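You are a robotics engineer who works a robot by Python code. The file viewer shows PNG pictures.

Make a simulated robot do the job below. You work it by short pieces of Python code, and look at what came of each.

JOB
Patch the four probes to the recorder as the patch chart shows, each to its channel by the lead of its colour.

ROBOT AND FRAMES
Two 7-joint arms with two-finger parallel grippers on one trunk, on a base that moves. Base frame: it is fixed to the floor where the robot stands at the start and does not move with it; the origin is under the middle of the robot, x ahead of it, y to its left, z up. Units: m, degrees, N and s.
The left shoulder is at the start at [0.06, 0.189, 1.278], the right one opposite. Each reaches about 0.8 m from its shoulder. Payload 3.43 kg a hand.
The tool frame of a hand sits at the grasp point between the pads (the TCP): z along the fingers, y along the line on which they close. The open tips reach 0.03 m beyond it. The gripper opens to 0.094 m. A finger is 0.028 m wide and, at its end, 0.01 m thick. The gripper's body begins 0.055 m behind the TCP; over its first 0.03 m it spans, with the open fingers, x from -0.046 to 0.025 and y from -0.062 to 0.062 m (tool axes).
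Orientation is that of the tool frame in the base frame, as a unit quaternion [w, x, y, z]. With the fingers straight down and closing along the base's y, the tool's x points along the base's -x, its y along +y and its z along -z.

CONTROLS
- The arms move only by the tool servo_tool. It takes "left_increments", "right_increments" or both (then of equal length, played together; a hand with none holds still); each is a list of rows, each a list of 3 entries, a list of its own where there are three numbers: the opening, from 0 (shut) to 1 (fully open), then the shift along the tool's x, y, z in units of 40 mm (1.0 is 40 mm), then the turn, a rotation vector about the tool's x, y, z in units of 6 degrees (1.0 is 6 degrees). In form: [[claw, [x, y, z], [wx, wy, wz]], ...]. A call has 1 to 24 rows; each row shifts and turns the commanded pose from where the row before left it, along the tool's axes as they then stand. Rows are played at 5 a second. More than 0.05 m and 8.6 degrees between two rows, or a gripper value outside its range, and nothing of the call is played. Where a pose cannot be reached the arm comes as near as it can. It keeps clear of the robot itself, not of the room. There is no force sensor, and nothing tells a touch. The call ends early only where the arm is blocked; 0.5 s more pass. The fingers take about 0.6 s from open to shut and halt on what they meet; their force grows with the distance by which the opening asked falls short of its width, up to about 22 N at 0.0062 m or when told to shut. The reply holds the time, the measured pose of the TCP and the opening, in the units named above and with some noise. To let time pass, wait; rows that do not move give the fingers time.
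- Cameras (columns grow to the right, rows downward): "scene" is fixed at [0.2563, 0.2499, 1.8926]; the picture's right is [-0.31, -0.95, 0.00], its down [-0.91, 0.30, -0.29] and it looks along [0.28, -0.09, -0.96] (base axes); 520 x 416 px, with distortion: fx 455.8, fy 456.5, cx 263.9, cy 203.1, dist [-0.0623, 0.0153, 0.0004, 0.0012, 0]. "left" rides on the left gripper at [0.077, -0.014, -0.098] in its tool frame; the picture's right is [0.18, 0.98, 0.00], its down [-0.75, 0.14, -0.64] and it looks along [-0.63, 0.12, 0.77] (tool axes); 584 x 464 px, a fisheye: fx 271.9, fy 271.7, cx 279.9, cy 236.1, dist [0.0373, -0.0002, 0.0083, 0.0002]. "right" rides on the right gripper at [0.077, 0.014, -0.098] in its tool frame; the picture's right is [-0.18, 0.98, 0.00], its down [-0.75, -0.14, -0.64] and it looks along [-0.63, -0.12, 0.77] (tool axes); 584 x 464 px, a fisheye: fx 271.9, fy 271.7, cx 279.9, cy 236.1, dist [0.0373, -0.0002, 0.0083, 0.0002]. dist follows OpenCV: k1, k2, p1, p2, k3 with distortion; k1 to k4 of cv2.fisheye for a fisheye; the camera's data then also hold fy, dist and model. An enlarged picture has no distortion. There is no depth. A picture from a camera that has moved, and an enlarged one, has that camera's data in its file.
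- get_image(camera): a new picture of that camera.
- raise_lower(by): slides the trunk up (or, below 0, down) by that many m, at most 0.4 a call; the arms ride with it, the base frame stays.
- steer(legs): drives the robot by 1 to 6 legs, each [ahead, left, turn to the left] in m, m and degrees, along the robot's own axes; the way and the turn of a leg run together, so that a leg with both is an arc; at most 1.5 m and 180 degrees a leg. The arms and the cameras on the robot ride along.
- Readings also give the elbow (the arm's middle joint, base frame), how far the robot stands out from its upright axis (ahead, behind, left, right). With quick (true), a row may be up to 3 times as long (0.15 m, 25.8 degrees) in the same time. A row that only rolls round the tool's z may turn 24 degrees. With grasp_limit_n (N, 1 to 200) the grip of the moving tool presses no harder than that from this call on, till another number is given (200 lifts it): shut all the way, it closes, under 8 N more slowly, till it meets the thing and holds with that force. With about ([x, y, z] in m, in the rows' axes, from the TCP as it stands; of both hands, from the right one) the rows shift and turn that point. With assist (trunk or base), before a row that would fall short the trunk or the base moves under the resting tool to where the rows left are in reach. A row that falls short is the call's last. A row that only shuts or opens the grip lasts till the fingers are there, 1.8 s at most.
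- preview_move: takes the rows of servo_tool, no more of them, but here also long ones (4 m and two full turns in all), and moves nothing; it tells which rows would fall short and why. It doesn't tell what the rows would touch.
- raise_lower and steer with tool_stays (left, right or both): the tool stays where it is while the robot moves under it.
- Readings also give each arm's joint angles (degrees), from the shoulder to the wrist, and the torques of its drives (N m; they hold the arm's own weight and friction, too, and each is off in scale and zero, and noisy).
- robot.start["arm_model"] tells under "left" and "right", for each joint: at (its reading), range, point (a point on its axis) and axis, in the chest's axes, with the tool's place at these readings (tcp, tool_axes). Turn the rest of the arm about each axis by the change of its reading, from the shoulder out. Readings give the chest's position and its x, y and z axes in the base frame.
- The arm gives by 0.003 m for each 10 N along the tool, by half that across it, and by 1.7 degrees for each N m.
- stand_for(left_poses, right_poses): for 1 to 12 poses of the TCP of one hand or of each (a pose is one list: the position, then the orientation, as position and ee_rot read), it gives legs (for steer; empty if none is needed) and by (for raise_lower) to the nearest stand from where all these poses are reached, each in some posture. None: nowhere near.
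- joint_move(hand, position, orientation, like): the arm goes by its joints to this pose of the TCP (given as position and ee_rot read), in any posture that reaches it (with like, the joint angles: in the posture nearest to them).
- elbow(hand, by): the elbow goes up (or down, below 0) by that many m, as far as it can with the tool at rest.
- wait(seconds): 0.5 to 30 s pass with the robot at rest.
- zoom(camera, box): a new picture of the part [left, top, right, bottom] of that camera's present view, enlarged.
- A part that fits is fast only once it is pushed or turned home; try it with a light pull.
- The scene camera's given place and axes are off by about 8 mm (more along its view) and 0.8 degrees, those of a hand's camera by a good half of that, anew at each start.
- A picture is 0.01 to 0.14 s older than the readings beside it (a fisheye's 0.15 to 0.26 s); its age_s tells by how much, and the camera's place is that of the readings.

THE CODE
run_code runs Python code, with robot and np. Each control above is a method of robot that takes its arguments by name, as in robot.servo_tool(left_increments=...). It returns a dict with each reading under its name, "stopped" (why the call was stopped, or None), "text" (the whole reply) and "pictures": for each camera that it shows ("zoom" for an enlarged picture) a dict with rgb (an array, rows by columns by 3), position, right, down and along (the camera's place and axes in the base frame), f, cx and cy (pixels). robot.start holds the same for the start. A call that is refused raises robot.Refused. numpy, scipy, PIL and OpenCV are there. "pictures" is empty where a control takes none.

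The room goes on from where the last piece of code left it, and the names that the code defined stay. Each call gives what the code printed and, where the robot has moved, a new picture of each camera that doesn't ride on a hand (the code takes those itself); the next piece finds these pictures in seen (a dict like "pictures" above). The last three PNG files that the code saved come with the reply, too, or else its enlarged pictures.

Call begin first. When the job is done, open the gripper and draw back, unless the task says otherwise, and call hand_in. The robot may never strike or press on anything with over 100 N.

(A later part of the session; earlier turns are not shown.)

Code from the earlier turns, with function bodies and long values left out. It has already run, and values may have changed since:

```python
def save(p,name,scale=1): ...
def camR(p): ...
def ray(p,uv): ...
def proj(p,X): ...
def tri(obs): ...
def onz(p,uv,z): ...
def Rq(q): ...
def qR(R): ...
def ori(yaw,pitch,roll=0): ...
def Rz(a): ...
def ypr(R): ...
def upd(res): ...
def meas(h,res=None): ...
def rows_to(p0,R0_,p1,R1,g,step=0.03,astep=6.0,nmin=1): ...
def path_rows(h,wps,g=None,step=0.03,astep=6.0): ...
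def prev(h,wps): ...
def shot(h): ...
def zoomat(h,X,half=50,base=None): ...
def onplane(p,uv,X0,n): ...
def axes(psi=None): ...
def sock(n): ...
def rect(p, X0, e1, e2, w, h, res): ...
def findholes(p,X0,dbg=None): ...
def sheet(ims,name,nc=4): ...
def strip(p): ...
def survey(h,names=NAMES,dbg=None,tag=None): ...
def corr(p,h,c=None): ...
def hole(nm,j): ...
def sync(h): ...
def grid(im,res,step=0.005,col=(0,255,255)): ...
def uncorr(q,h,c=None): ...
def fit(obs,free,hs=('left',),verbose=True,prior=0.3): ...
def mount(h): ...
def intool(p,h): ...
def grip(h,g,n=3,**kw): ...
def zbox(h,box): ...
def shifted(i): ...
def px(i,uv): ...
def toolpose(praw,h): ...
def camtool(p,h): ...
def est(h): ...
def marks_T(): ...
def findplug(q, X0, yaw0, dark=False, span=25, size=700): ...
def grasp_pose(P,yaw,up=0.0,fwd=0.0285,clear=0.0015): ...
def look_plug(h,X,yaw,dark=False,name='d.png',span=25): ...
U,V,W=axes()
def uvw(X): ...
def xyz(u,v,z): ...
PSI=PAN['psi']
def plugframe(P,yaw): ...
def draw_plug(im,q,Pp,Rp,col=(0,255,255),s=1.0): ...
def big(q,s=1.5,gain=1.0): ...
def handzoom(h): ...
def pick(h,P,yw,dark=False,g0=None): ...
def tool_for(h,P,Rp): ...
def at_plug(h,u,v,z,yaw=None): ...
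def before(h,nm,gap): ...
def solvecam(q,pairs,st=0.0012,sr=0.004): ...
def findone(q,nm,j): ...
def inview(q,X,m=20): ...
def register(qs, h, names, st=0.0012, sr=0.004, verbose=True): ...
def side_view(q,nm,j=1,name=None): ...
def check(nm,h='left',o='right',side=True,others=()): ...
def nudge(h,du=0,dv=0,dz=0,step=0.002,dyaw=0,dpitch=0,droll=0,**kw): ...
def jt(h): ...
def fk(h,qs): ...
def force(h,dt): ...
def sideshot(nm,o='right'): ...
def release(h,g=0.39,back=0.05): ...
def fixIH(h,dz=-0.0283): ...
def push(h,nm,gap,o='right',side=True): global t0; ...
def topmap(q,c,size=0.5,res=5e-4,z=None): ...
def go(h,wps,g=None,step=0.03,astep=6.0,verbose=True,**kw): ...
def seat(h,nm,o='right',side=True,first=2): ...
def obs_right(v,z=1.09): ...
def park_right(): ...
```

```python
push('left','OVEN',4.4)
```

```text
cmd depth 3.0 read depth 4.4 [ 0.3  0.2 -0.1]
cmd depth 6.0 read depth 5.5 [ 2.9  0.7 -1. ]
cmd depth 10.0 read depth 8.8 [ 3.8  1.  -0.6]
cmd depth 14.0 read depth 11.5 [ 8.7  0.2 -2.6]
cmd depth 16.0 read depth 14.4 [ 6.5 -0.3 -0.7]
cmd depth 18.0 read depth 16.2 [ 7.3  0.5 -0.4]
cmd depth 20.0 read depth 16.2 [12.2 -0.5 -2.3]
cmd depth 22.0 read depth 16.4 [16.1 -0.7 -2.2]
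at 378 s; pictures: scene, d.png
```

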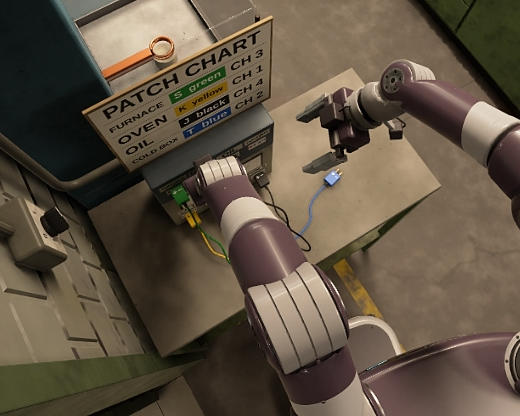

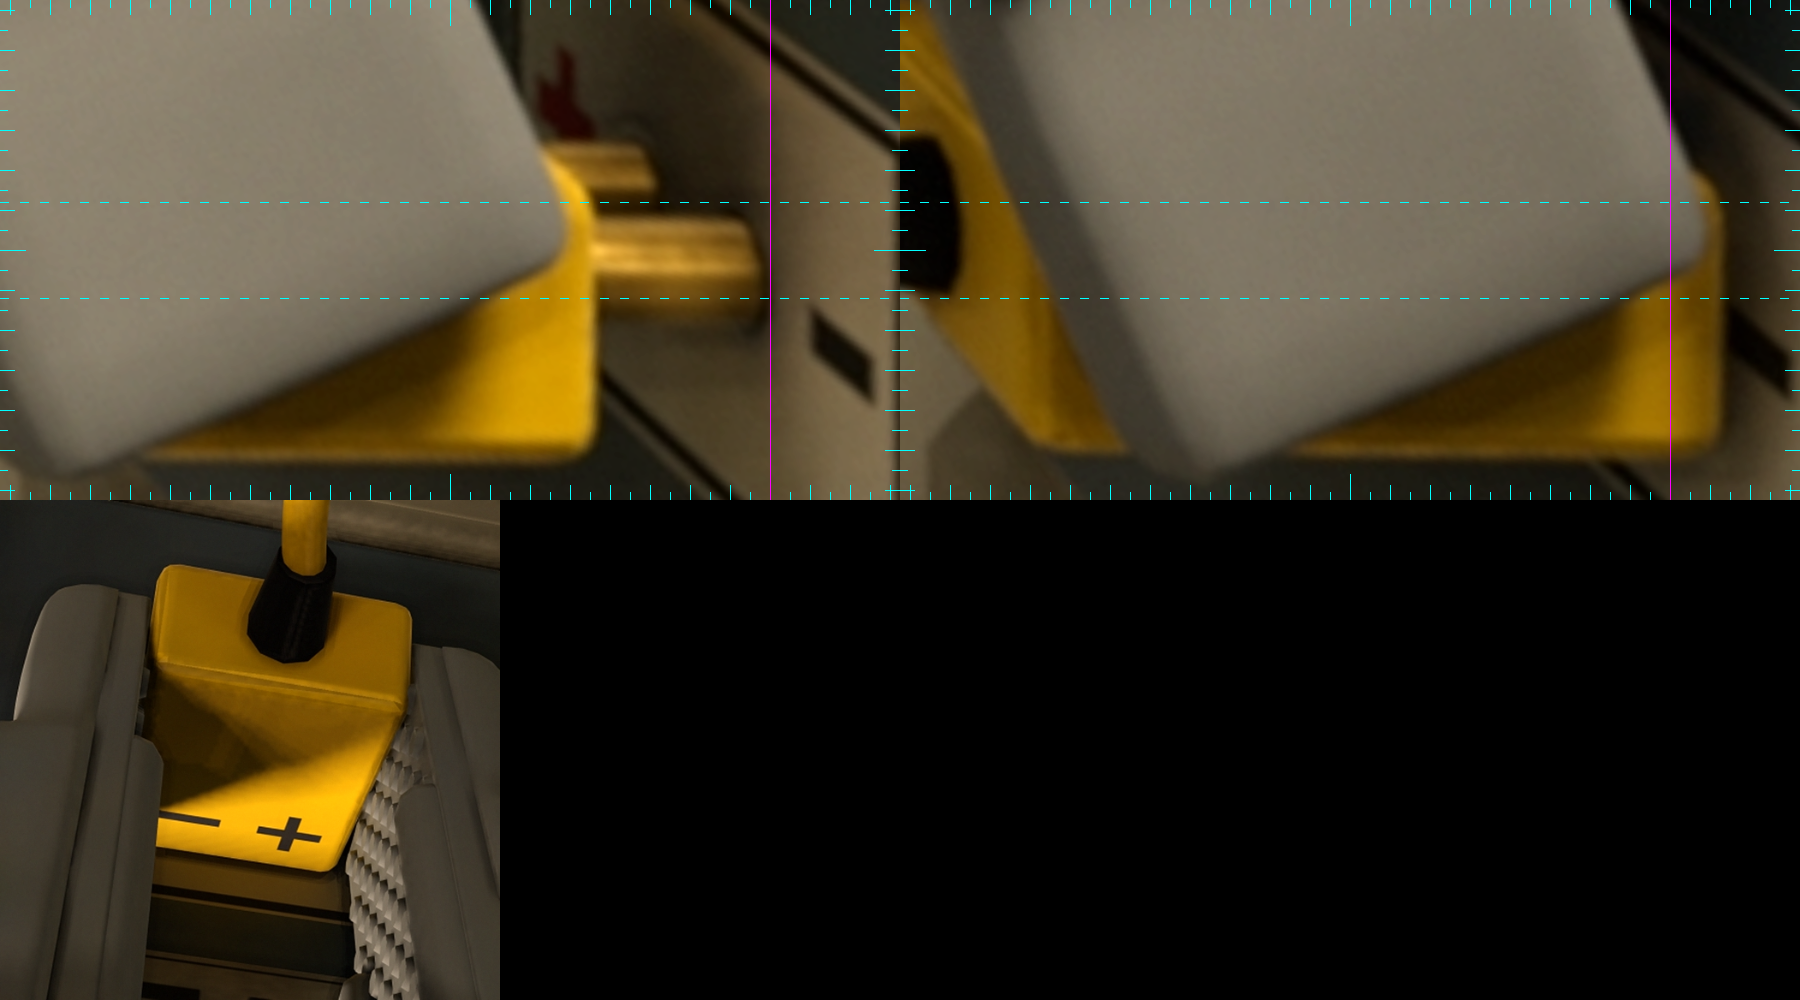

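```python
ims=seat('left','OVEN',first=0)
release('left')
upd(robot.wait(seconds=0.5)); br=shot('right'); zr=zoomat('right',sock('OVEN')-U*0.02,48,corr(br,'right'))
sheet(ims+[big(zr,1,1.3),big(br,1.25,1.2)],'e.png',2)
park_right()
Pk=xyz(-0.087,-0.266,0)
wp=[(xyz(-0.10,-0.14,1.12),ori(-25,20)),(xyz(-0.10,-0.29,1.04),ori(-64,25)),(xyz(-0.095,-0.27,0.94),ori(-66,25)),grasp_pose(Pk,-66,up=0.05)]
t=prev('left',wp+[grasp_pose(Pk,-66)]); print(t)
if 'every row' in t:
    go('left',wp); P,yw,b=look_plug('left',xyz(-0.088,-0.258,0),-66); print(uvw(P)); save(zbox('scene',[170,100,440,310]),'z1.png',2)
```

```text
0 [16.  -1.  -2.2] [-0.0299  0.0316  1.0692]
-6 [ 5.5  0.8 -1.8] [-0.0302  0.0317  1.0688]
-3 [-2.9  1.1  0.8] [-0.0303  0.0317  1.0686]
left at [0.5254 0.249  1.1139] err mm [-1.1  1.6  2.3] ypr [12.95 24.64  0.11] J [6.0, 18.2, 10.2, 102.7, -7.1, 24.5, 12.8] open 0.0367 t 385.1
right at [ 0.3804 -0.4415  1.1028] err mm [ 0.4 -1.5  2.8] ypr [ 0.11 -0.11 -0.11] J [38.2, 14.7, 23.4, 87.2, -0.1, 54.8, -38.2] open 0.0941 t 390.3
every row is in reach
left at [ 0.5626 -0.0193  0.9068] err mm [-0.7  1.8  1.6] ypr [-65.72  24.68   0.13] J [-15.5, 54.4, 17.9, 70.3, 44.1, 27.8, -88.1] open 0.0367 t 395.4
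plug [ 0.5728 -0.0473  0.8272] -65.5 0.96
[-0.0891 -0.2657  0.8272]
at 396 s; pictures: scene, e.png, d.png, z1.png
```

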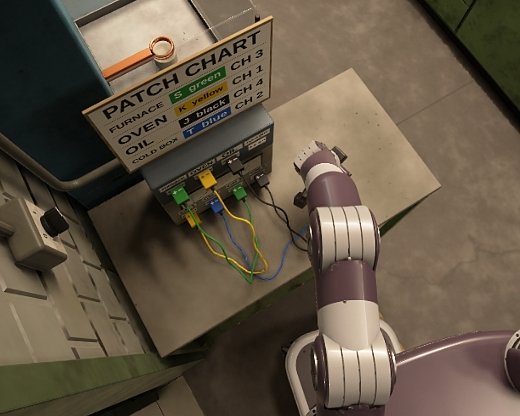

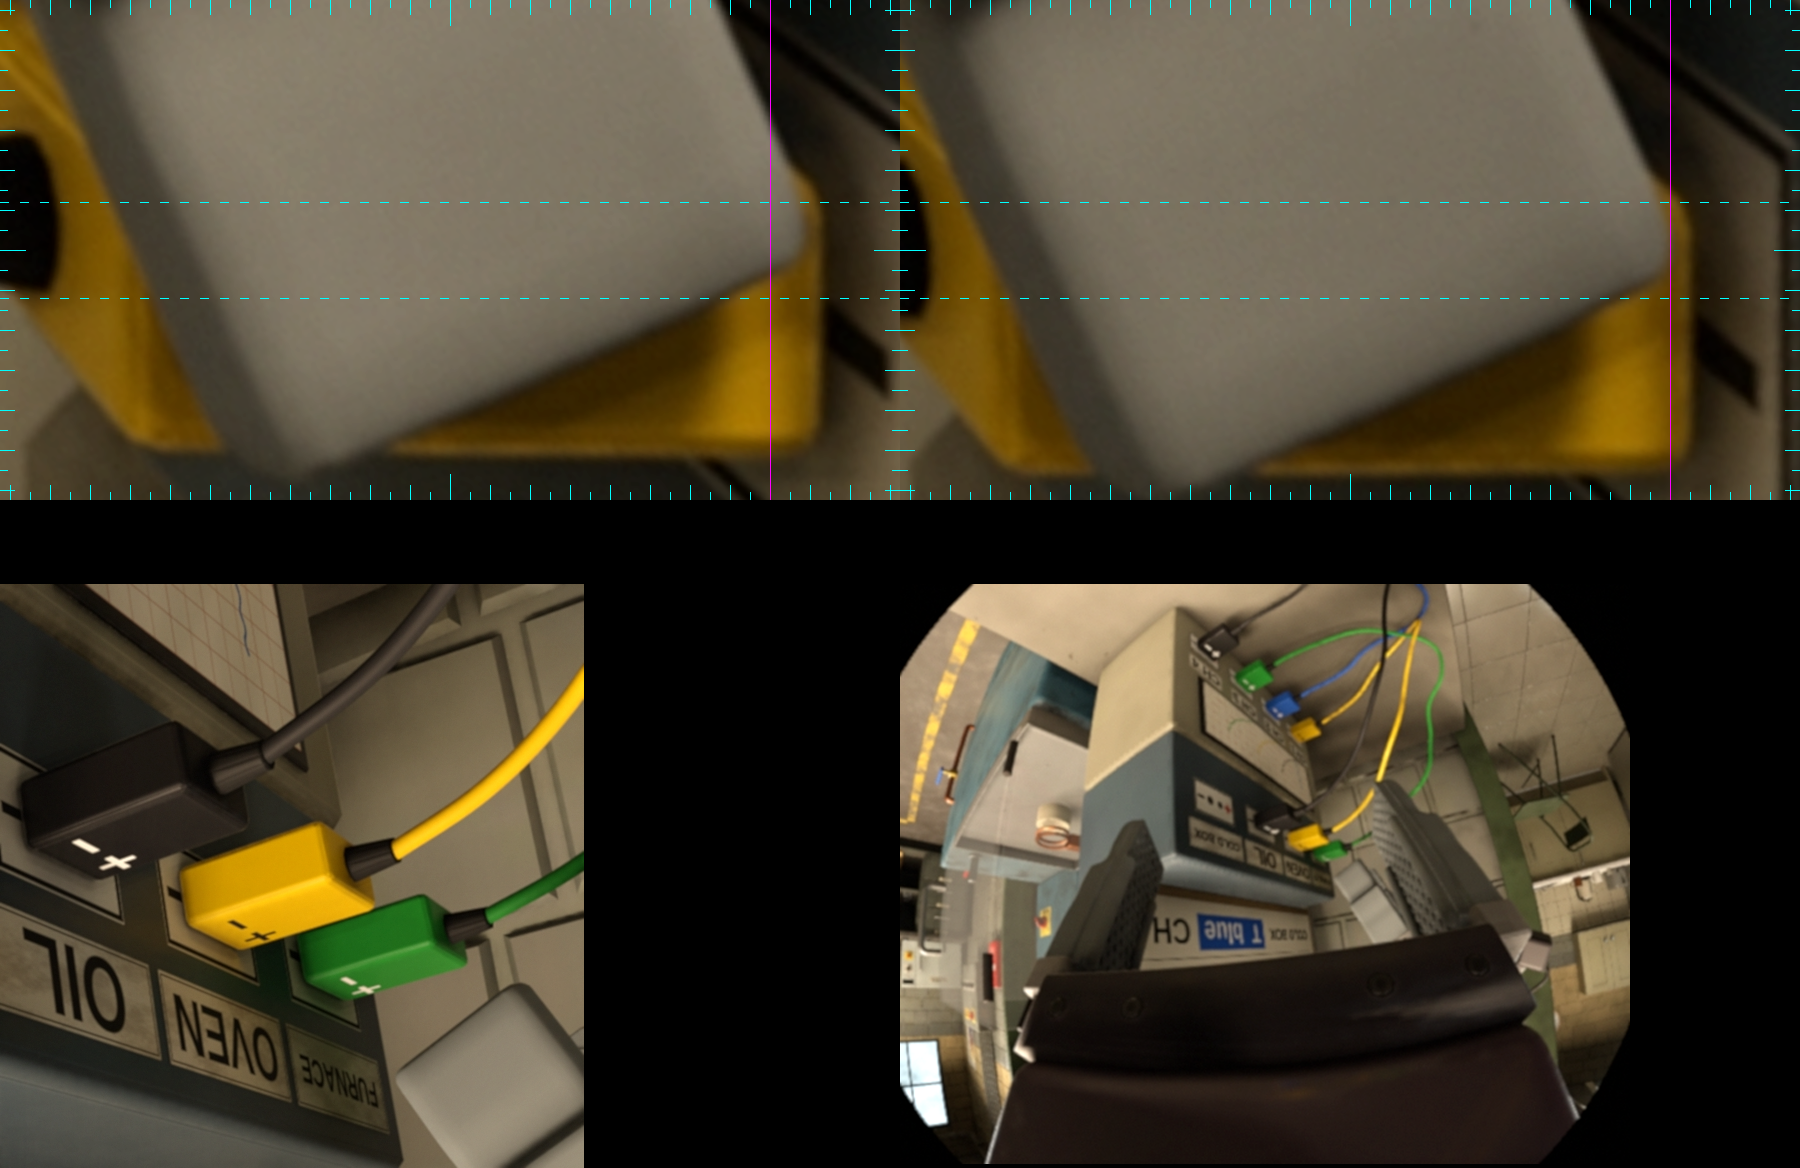

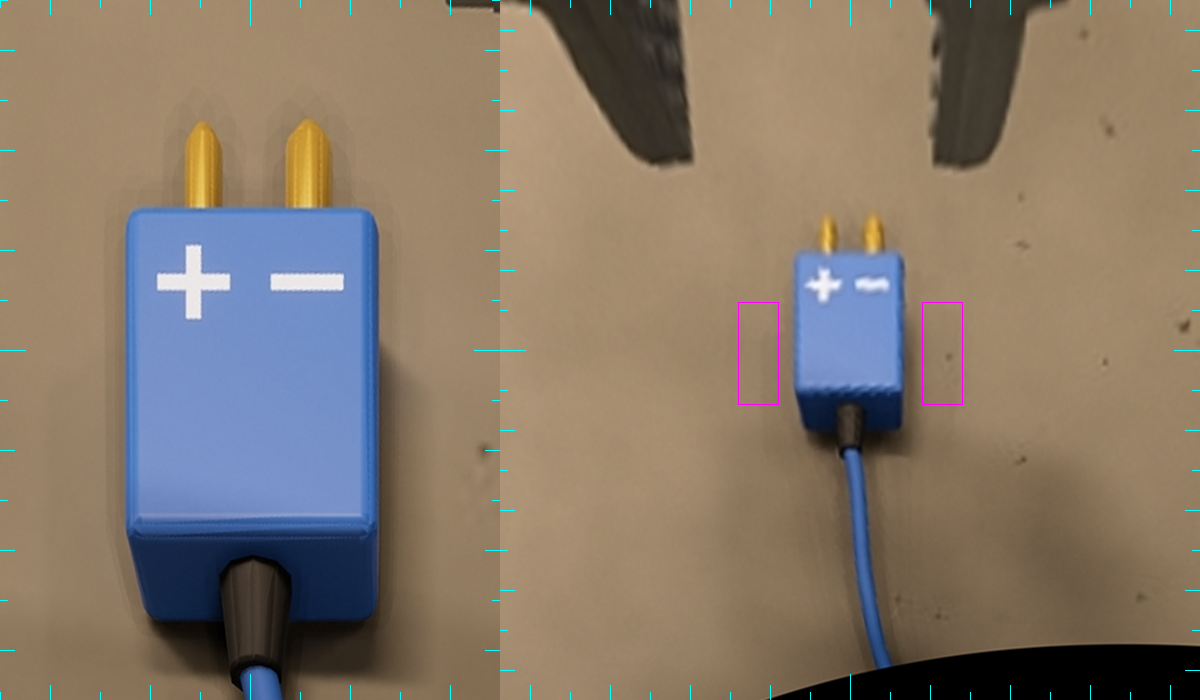

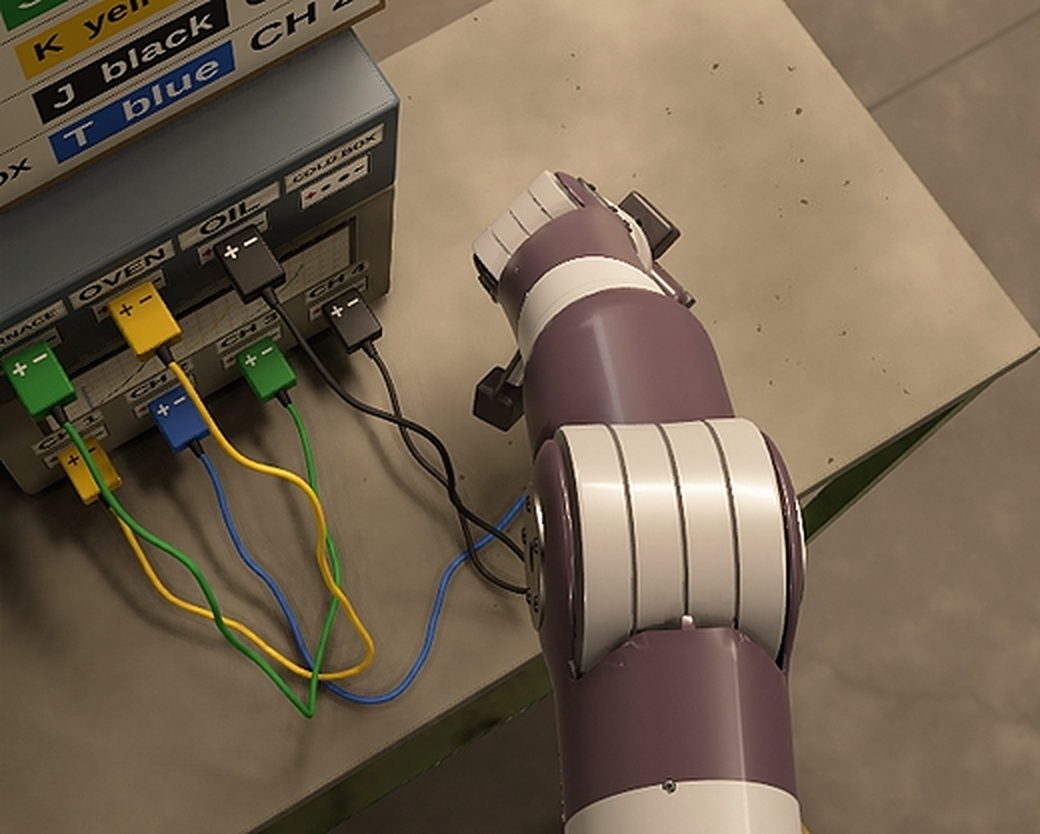

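```python
z0,z1=pick('left',P,yw); fixIH('left',-0.0283)
```

```text
left at [ 0.5596 -0.0202  0.8643] err mm [-1.3  1.2  1.1] ypr [-65.72  24.68   0.13] J [-15.7, 59.4, 20.4, 65.9, 48.5, 25.5, -92.9] open 0.0367 t 397.1
again [ 0.5729 -0.0469  0.8272] -65.25 0.967
left at [ 0.5596 -0.0191  0.8564] err mm [-1.4  1.9  1.2] ypr [-65.31  25.18  -0.33] J [-15.4, 61.5, 18.9, 66.1, 50.5, 25.2, -94.6] open 0.0367 t 398.6
tcp [ 0.5609 -0.0203  0.8553] [-65.3645  25.2085  -0.2911]
opening 0.0252
gripped [ 0.5722 -0.0467  0.8272] -65.5 0.913
in hand (array([-0.0142, -0.0004,  0.0378]), array([[-0.9053, -0.0046, -0.4247],
       [-0.0024,  1.    , -0.0057],
       [ 0.4247, -0.0042, -0.9053]]))
left at [ 0.56   -0.0201  0.8758] err mm [-0.6  0.1  0.5] ypr [-65.3   25.03  -0.3 ] J [-15.4, 58.6, 18.4, 68.4, 48.5, 26.0, -92.5] open 0.0252 t 402.0
in hand [-0.0144  0.0001  0.038 ]
at 403 s; pictures: scene, d.png
```

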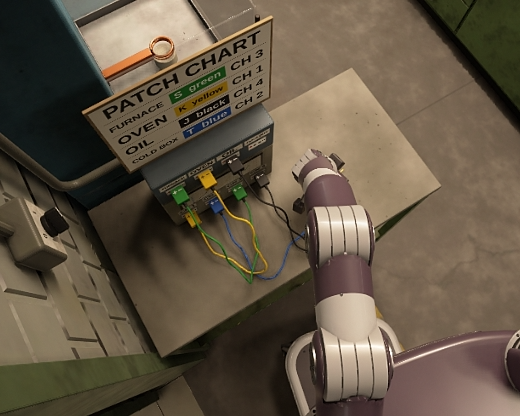

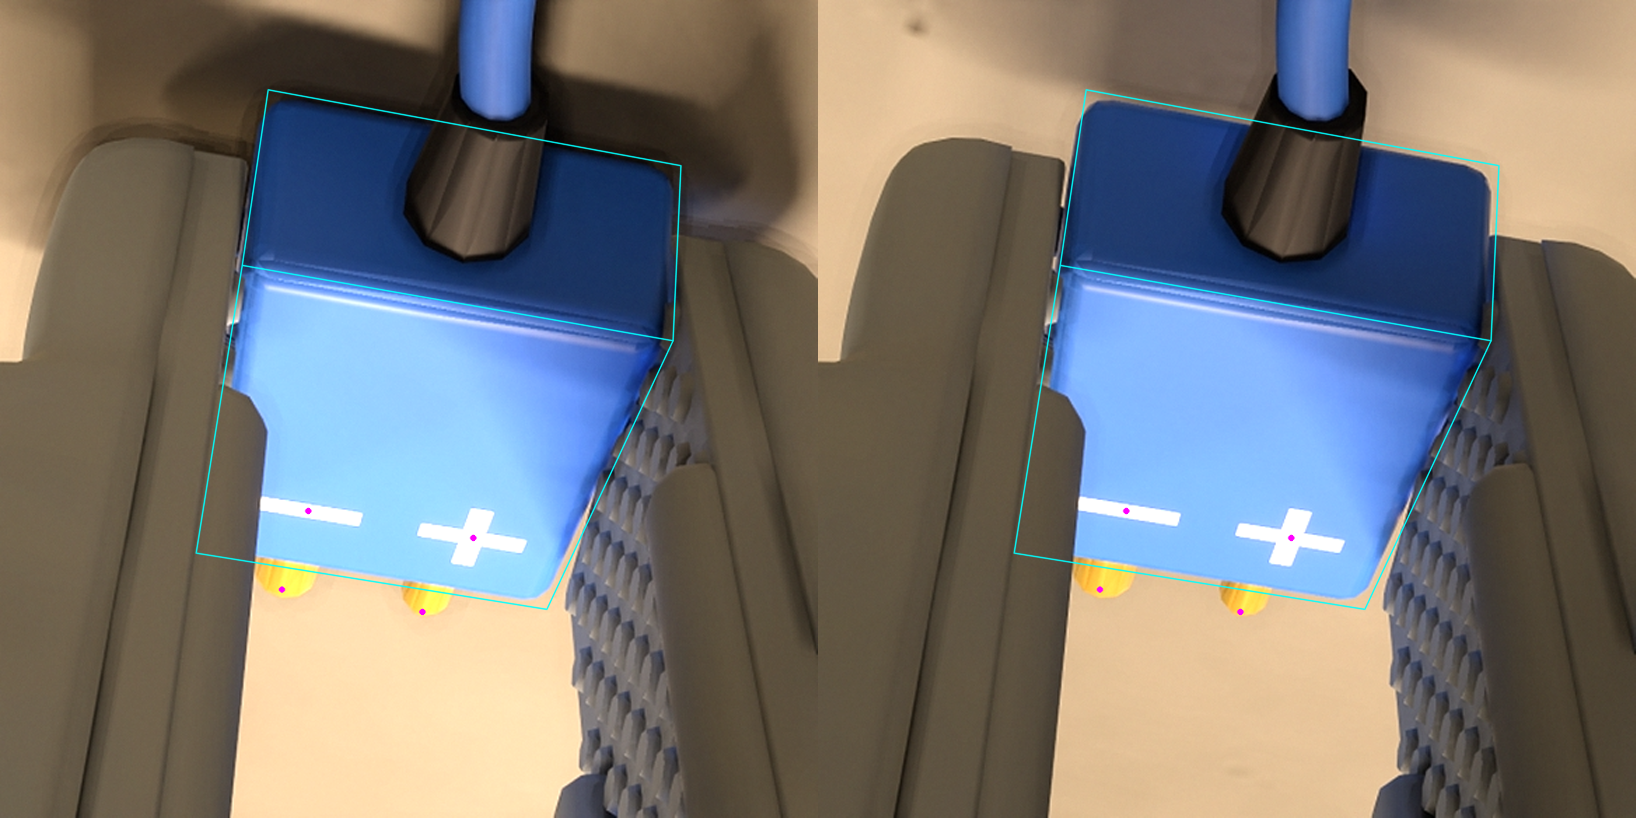

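```python
go('left',[at_plug('left',-0.10,-0.27,0.92,-58),at_plug('left',-0.09,-0.22,1.02,-30)],step=0.012,astep=3); z1=zbox('scene',[140,130,410,340])
go('left',[at_plug('left',-0.06,-0.13,1.042,0),before('left','COLD',0.035)],step=0.01,astep=3); z2=zbox('scene',[140,130,410,340])
sheet([big(z1,1.7),big(z2,1.7)],'z1.png',2)
obs_right(-0.25,1.085)
go('left',[before('left','COLD',0.0148+0.008)],step=0.005)
check('COLD'); save(shot('right'),'r.png',1.5)
```

```text
left at [0.536  0.0134 1.049 ] err mm [-0.5  1.8  0.7] ypr [-29.92  25.58  -0.35] J [-17.9, 32.1, 8.0, 98.5, 18.7, 17.2, -28.5] open 0.0252 t 406.3
left at [0.5572 0.1275 1.0674] err mm [-1.2  1.2  0.2] ypr [13.11 25.32 -0.36] J [-11.0, 29.5, 8.7, 97.5, -25.6, 22.8, 45.9] open 0.0252 t 409.9
-0.075 64 36
right at [ 0.5829 -0.027   1.0815] err mm [-0.1  1.9 -3.5] ypr [76.57 35.67 -0.12] J [-5.4, 35.0, 24.7, 61.6, 42.9, 54.1, -95.8] open 0.0941 t 414.1
left at [0.5708 0.1295 1.0675] err mm [0.6 0.5 0.3] ypr [12.96 25.17 -0.43] J [-10.3, 31.5, 7.7, 95.0, -23.7, 24.0, 43.3] open 0.0252 t 415.6
left holes [('COLD', 0, [np.float64(0.8), np.float64(-0.9)])] maxres 0.0
tips rel. socket u,v,z mm [-7.67  0.17 -0.27] roll,pitch,yaw [-0.22 -0.13 -0.03]
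right holes [('COLD', 0, [np.float64(-1.4), np.float64(0.2)]), ('COLD', 1, [np.float64(-1.4), np.float64(0.3)])] maxres 0.02
at 416 s; pictures: scene, z1.png, d.png, r.png
```

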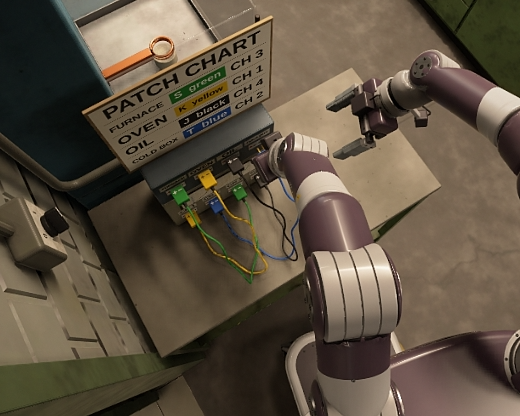

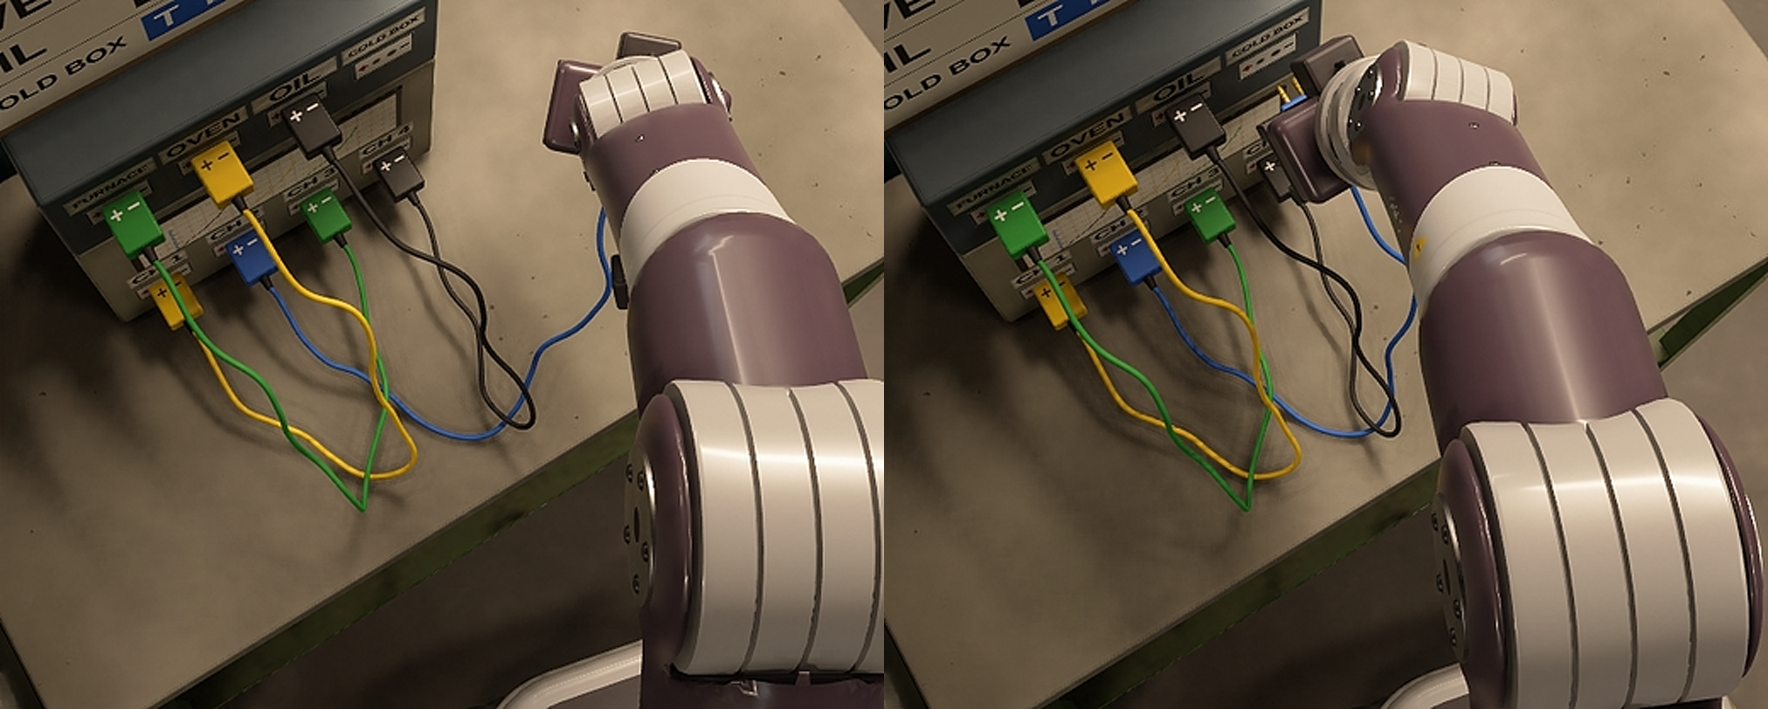

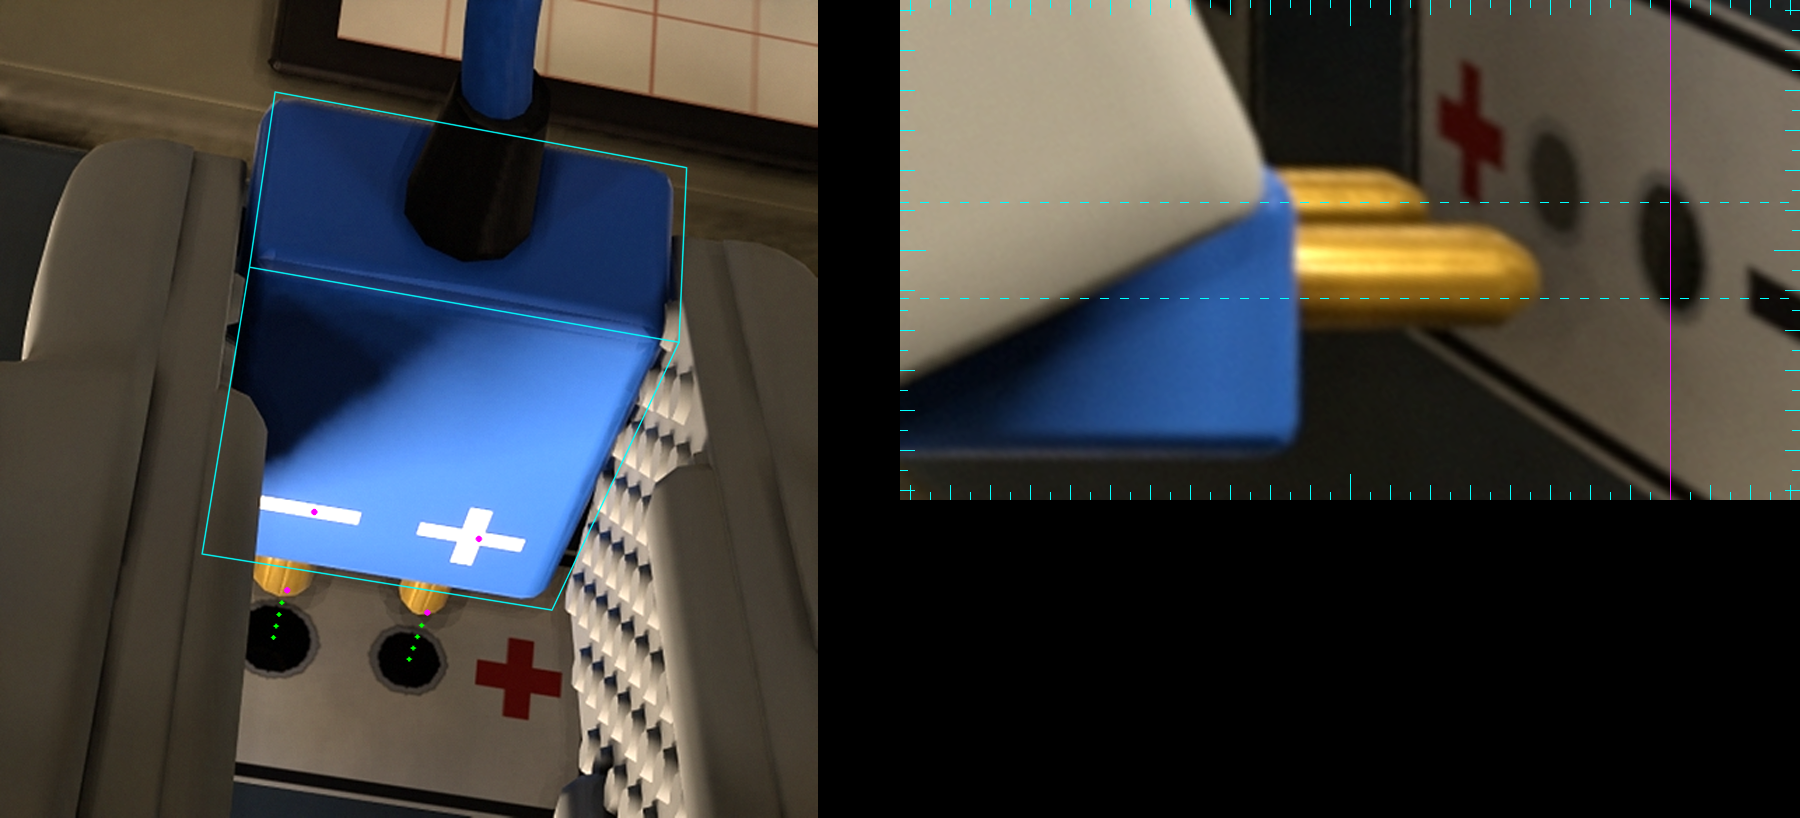

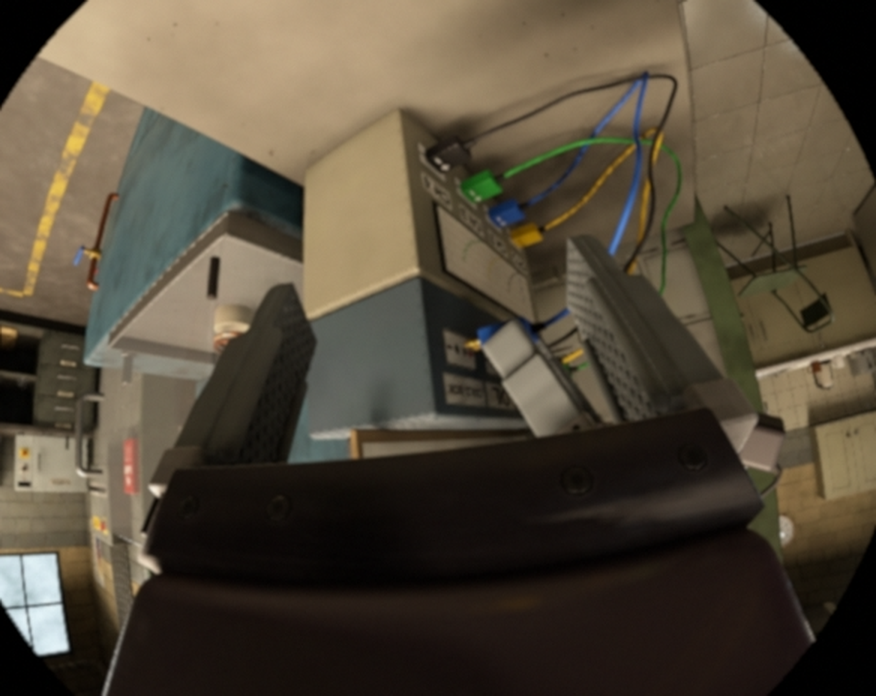

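```python
nudge('left',3.3,0.15,1.25)
check('COLD')
```

```text
left at [0.5737 0.1321 1.068 ] err mm [ 0.1  1.9 -0.1] ypr [12.85 25.18 -0.4 ] J [-10.2, 31.8, 7.4, 94.4, -23.1, 24.4, 42.5] open 0.0252 t 416.7
left holes [('COLD', 0, [np.float64(0.9), np.float64(-0.5)])] maxres 0.0
tips rel. socket u,v,z mm [-5.78  0.22  1.01] roll,pitch,yaw [-0.15 -0.12 -0.09]
right holes [('COLD', 1, [np.float64(-1.5), np.float64(0.3)])] maxres 0.0
at 417 s; pictures: scene, d.png
```

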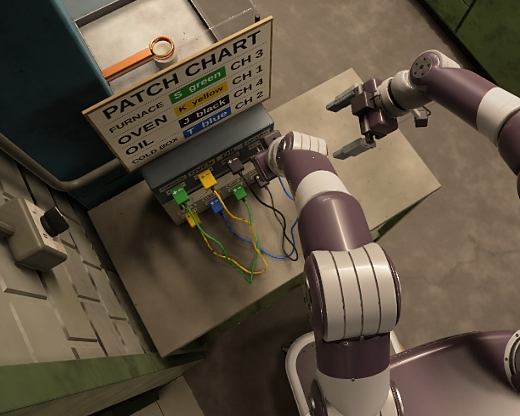

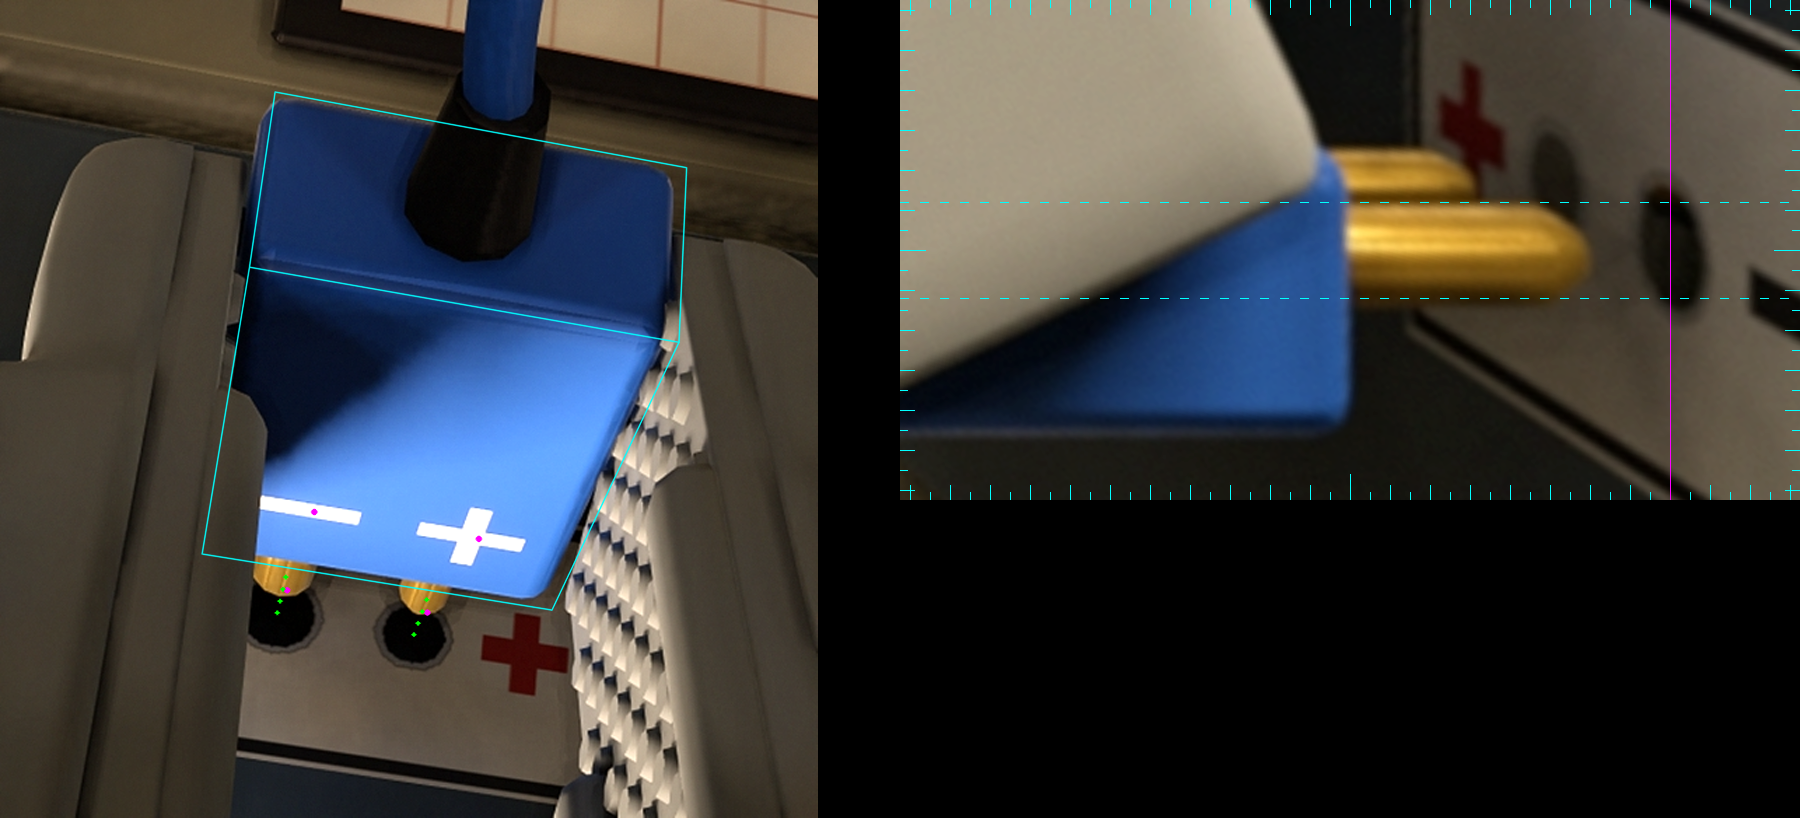

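```python
nudge('left',0,0,0.2)
push('left','COLD',4.0)
```

```text
left at [0.5735 0.1322 1.068 ] err mm [ 1.2  2.4 -0.3] ypr [12.85 25.18 -0.4 ] J [-10.2, 31.8, 7.4, 94.5, -23.2, 24.4, 42.6] open 0.0252 t 417.5
cmd depth 3.0 read depth 1.9 [ 1.3 -0.3  0.9]
cmd depth 6.0 read depth 2.8 [ 2.8 -0.5  2.9]
cmd depth 10.0 read depth 7.5 [ 2.9 -1.   1. ]
cmd depth 14.0 read depth 9.2 [ 9.1 -0.8  2.4]
cmd depth 16.0 read depth 10.4 [ 7.6 -0.7  2.6]
cmd depth 18.0 read depth 13.0 [ 7.4 -0.4  1.2]
cmd depth 20.0 read depth 13.4 [8.4 0.4 2.3]
cmd depth 22.0 read depth 13.4 [13.8 -0.  -0.1]
at 428 s; pictures: scene, d.png
```

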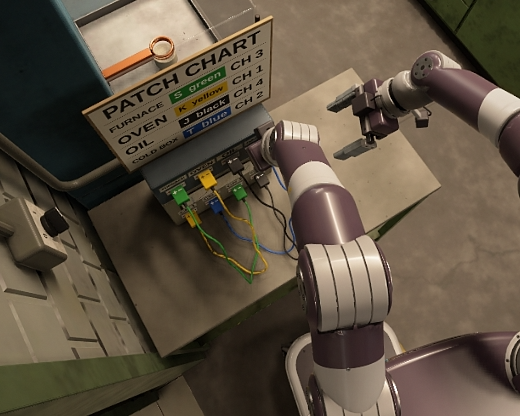

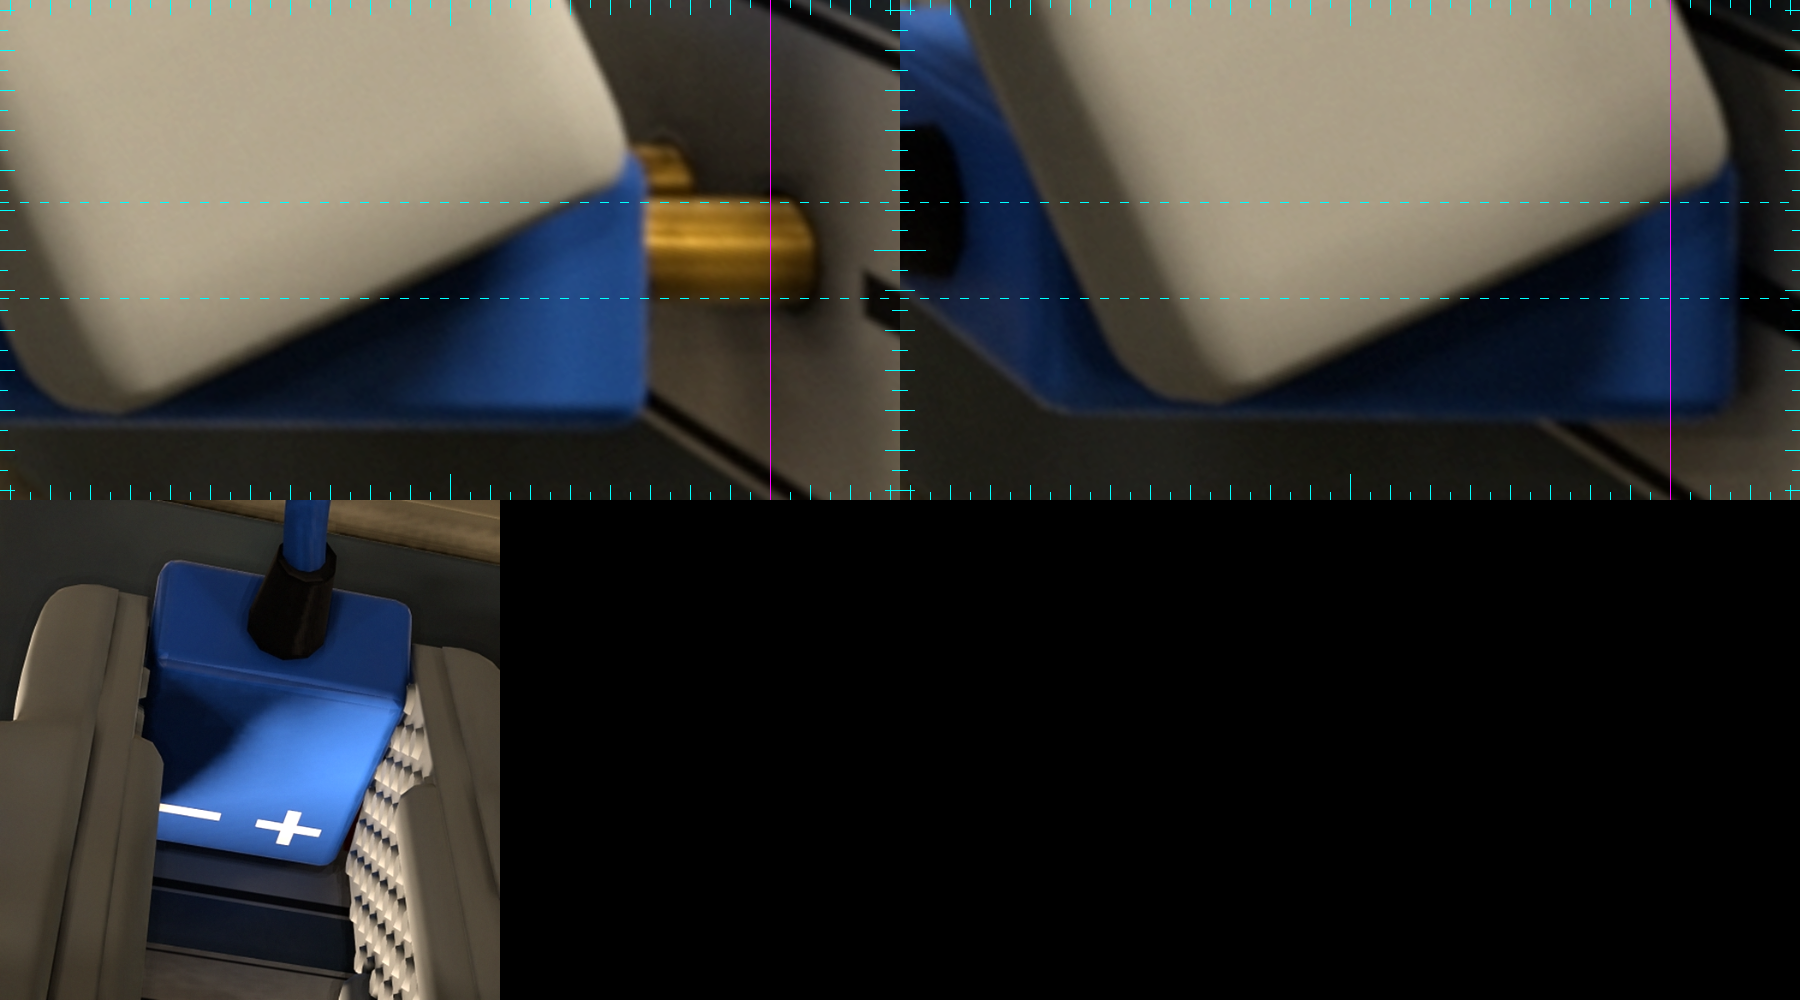

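```python
ims=seat('left','COLD',first=0)
release('left')
go('left',[(xyz(-0.13,-0.07,1.15),ori(PSI,15))])
grip('left',1.0,4)
upd(robot.wait(seconds=1)); br=shot('right'); zr=zoomat('right',np.array([sock('COLD')-U*0.045,sock('COLD'),sock('FURNACE')]),48,corr(br,'right'))
sheet(ims+[big(zr,1.2,1.3),big(br,1.4,1.2)],'e.png',2)
sync('right')
for yaw,pit in[(80,25),(75,25),(70,25),(65,25)]:
    wp=[(xyz(-0.01,-0.27,1.07),ori(PSI+yaw,pit))]; print(yaw,prev('right',wp))
```

```text
0 [15.5 -1.3  0.2] [-0.0304 -0.0919  1.0704]
-6 [ 3.2 -0.6  3.8] [-0.0306 -0.092   1.0702]
-3 [-5.3 -0.3  4.3] [-0.0314 -0.091   1.0681]
left at [0.5496 0.1255 1.1156] err mm [-1.6 -1.1  2.1] ypr [13.05 25.16 -0.56] J [-11.4, 24.7, 6.0, 97.9, -20.1, 29.4, 40.2] open 0.0371 t 434.7
left at [0.4878 0.1332 1.1516] err mm [-1.6 -1.2  1.6] ypr [12.5  15.49 -0.08] J [-10.2, 16.8, 3.7, 103.1, -8.9, 42.3, 28.5] open 0.0371 t 435.8
80 right hand would fall short: row 1 (row 1: joint 6 at its end (1 is at the shoulder); short by 0.062 m and 17.0 degrees; no clear posture reaches the last pose from here; it does with the base 0.1 m ahead and 0.0 to the left; it does with the tool turned by [1.0, -14.0, -6.0] degrees about the base axes; with assist the robot looks for a place from which the rows are in reach)
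75 right hand would fall short: row 1 (row 1: joint 6 at its end (1 is at the shoulder); short by 0.058 m and 13.0 degrees; another posture of the arm reaches the last pose; with assist the robot looks for a place from which the rows are in reach)
70 right hand would fall short: row 1 (row 1: joint 6 at its end (1 is at the shoulder); short by 0.055 m and 10.0 degrees; another posture of the arm reaches the last pose; with assist the robot looks for a place from which the rows are in reach)
65 right hand would fall short: row 1 (row 1: joint 6 at its end (1 is at the shoulder); short by 0.052 m and 8.0 degrees; another posture of the arm reaches the last pose; with assist the robot looks for a place from which the rows are in reach)
at 438 s; pictures: scene, e.png
```

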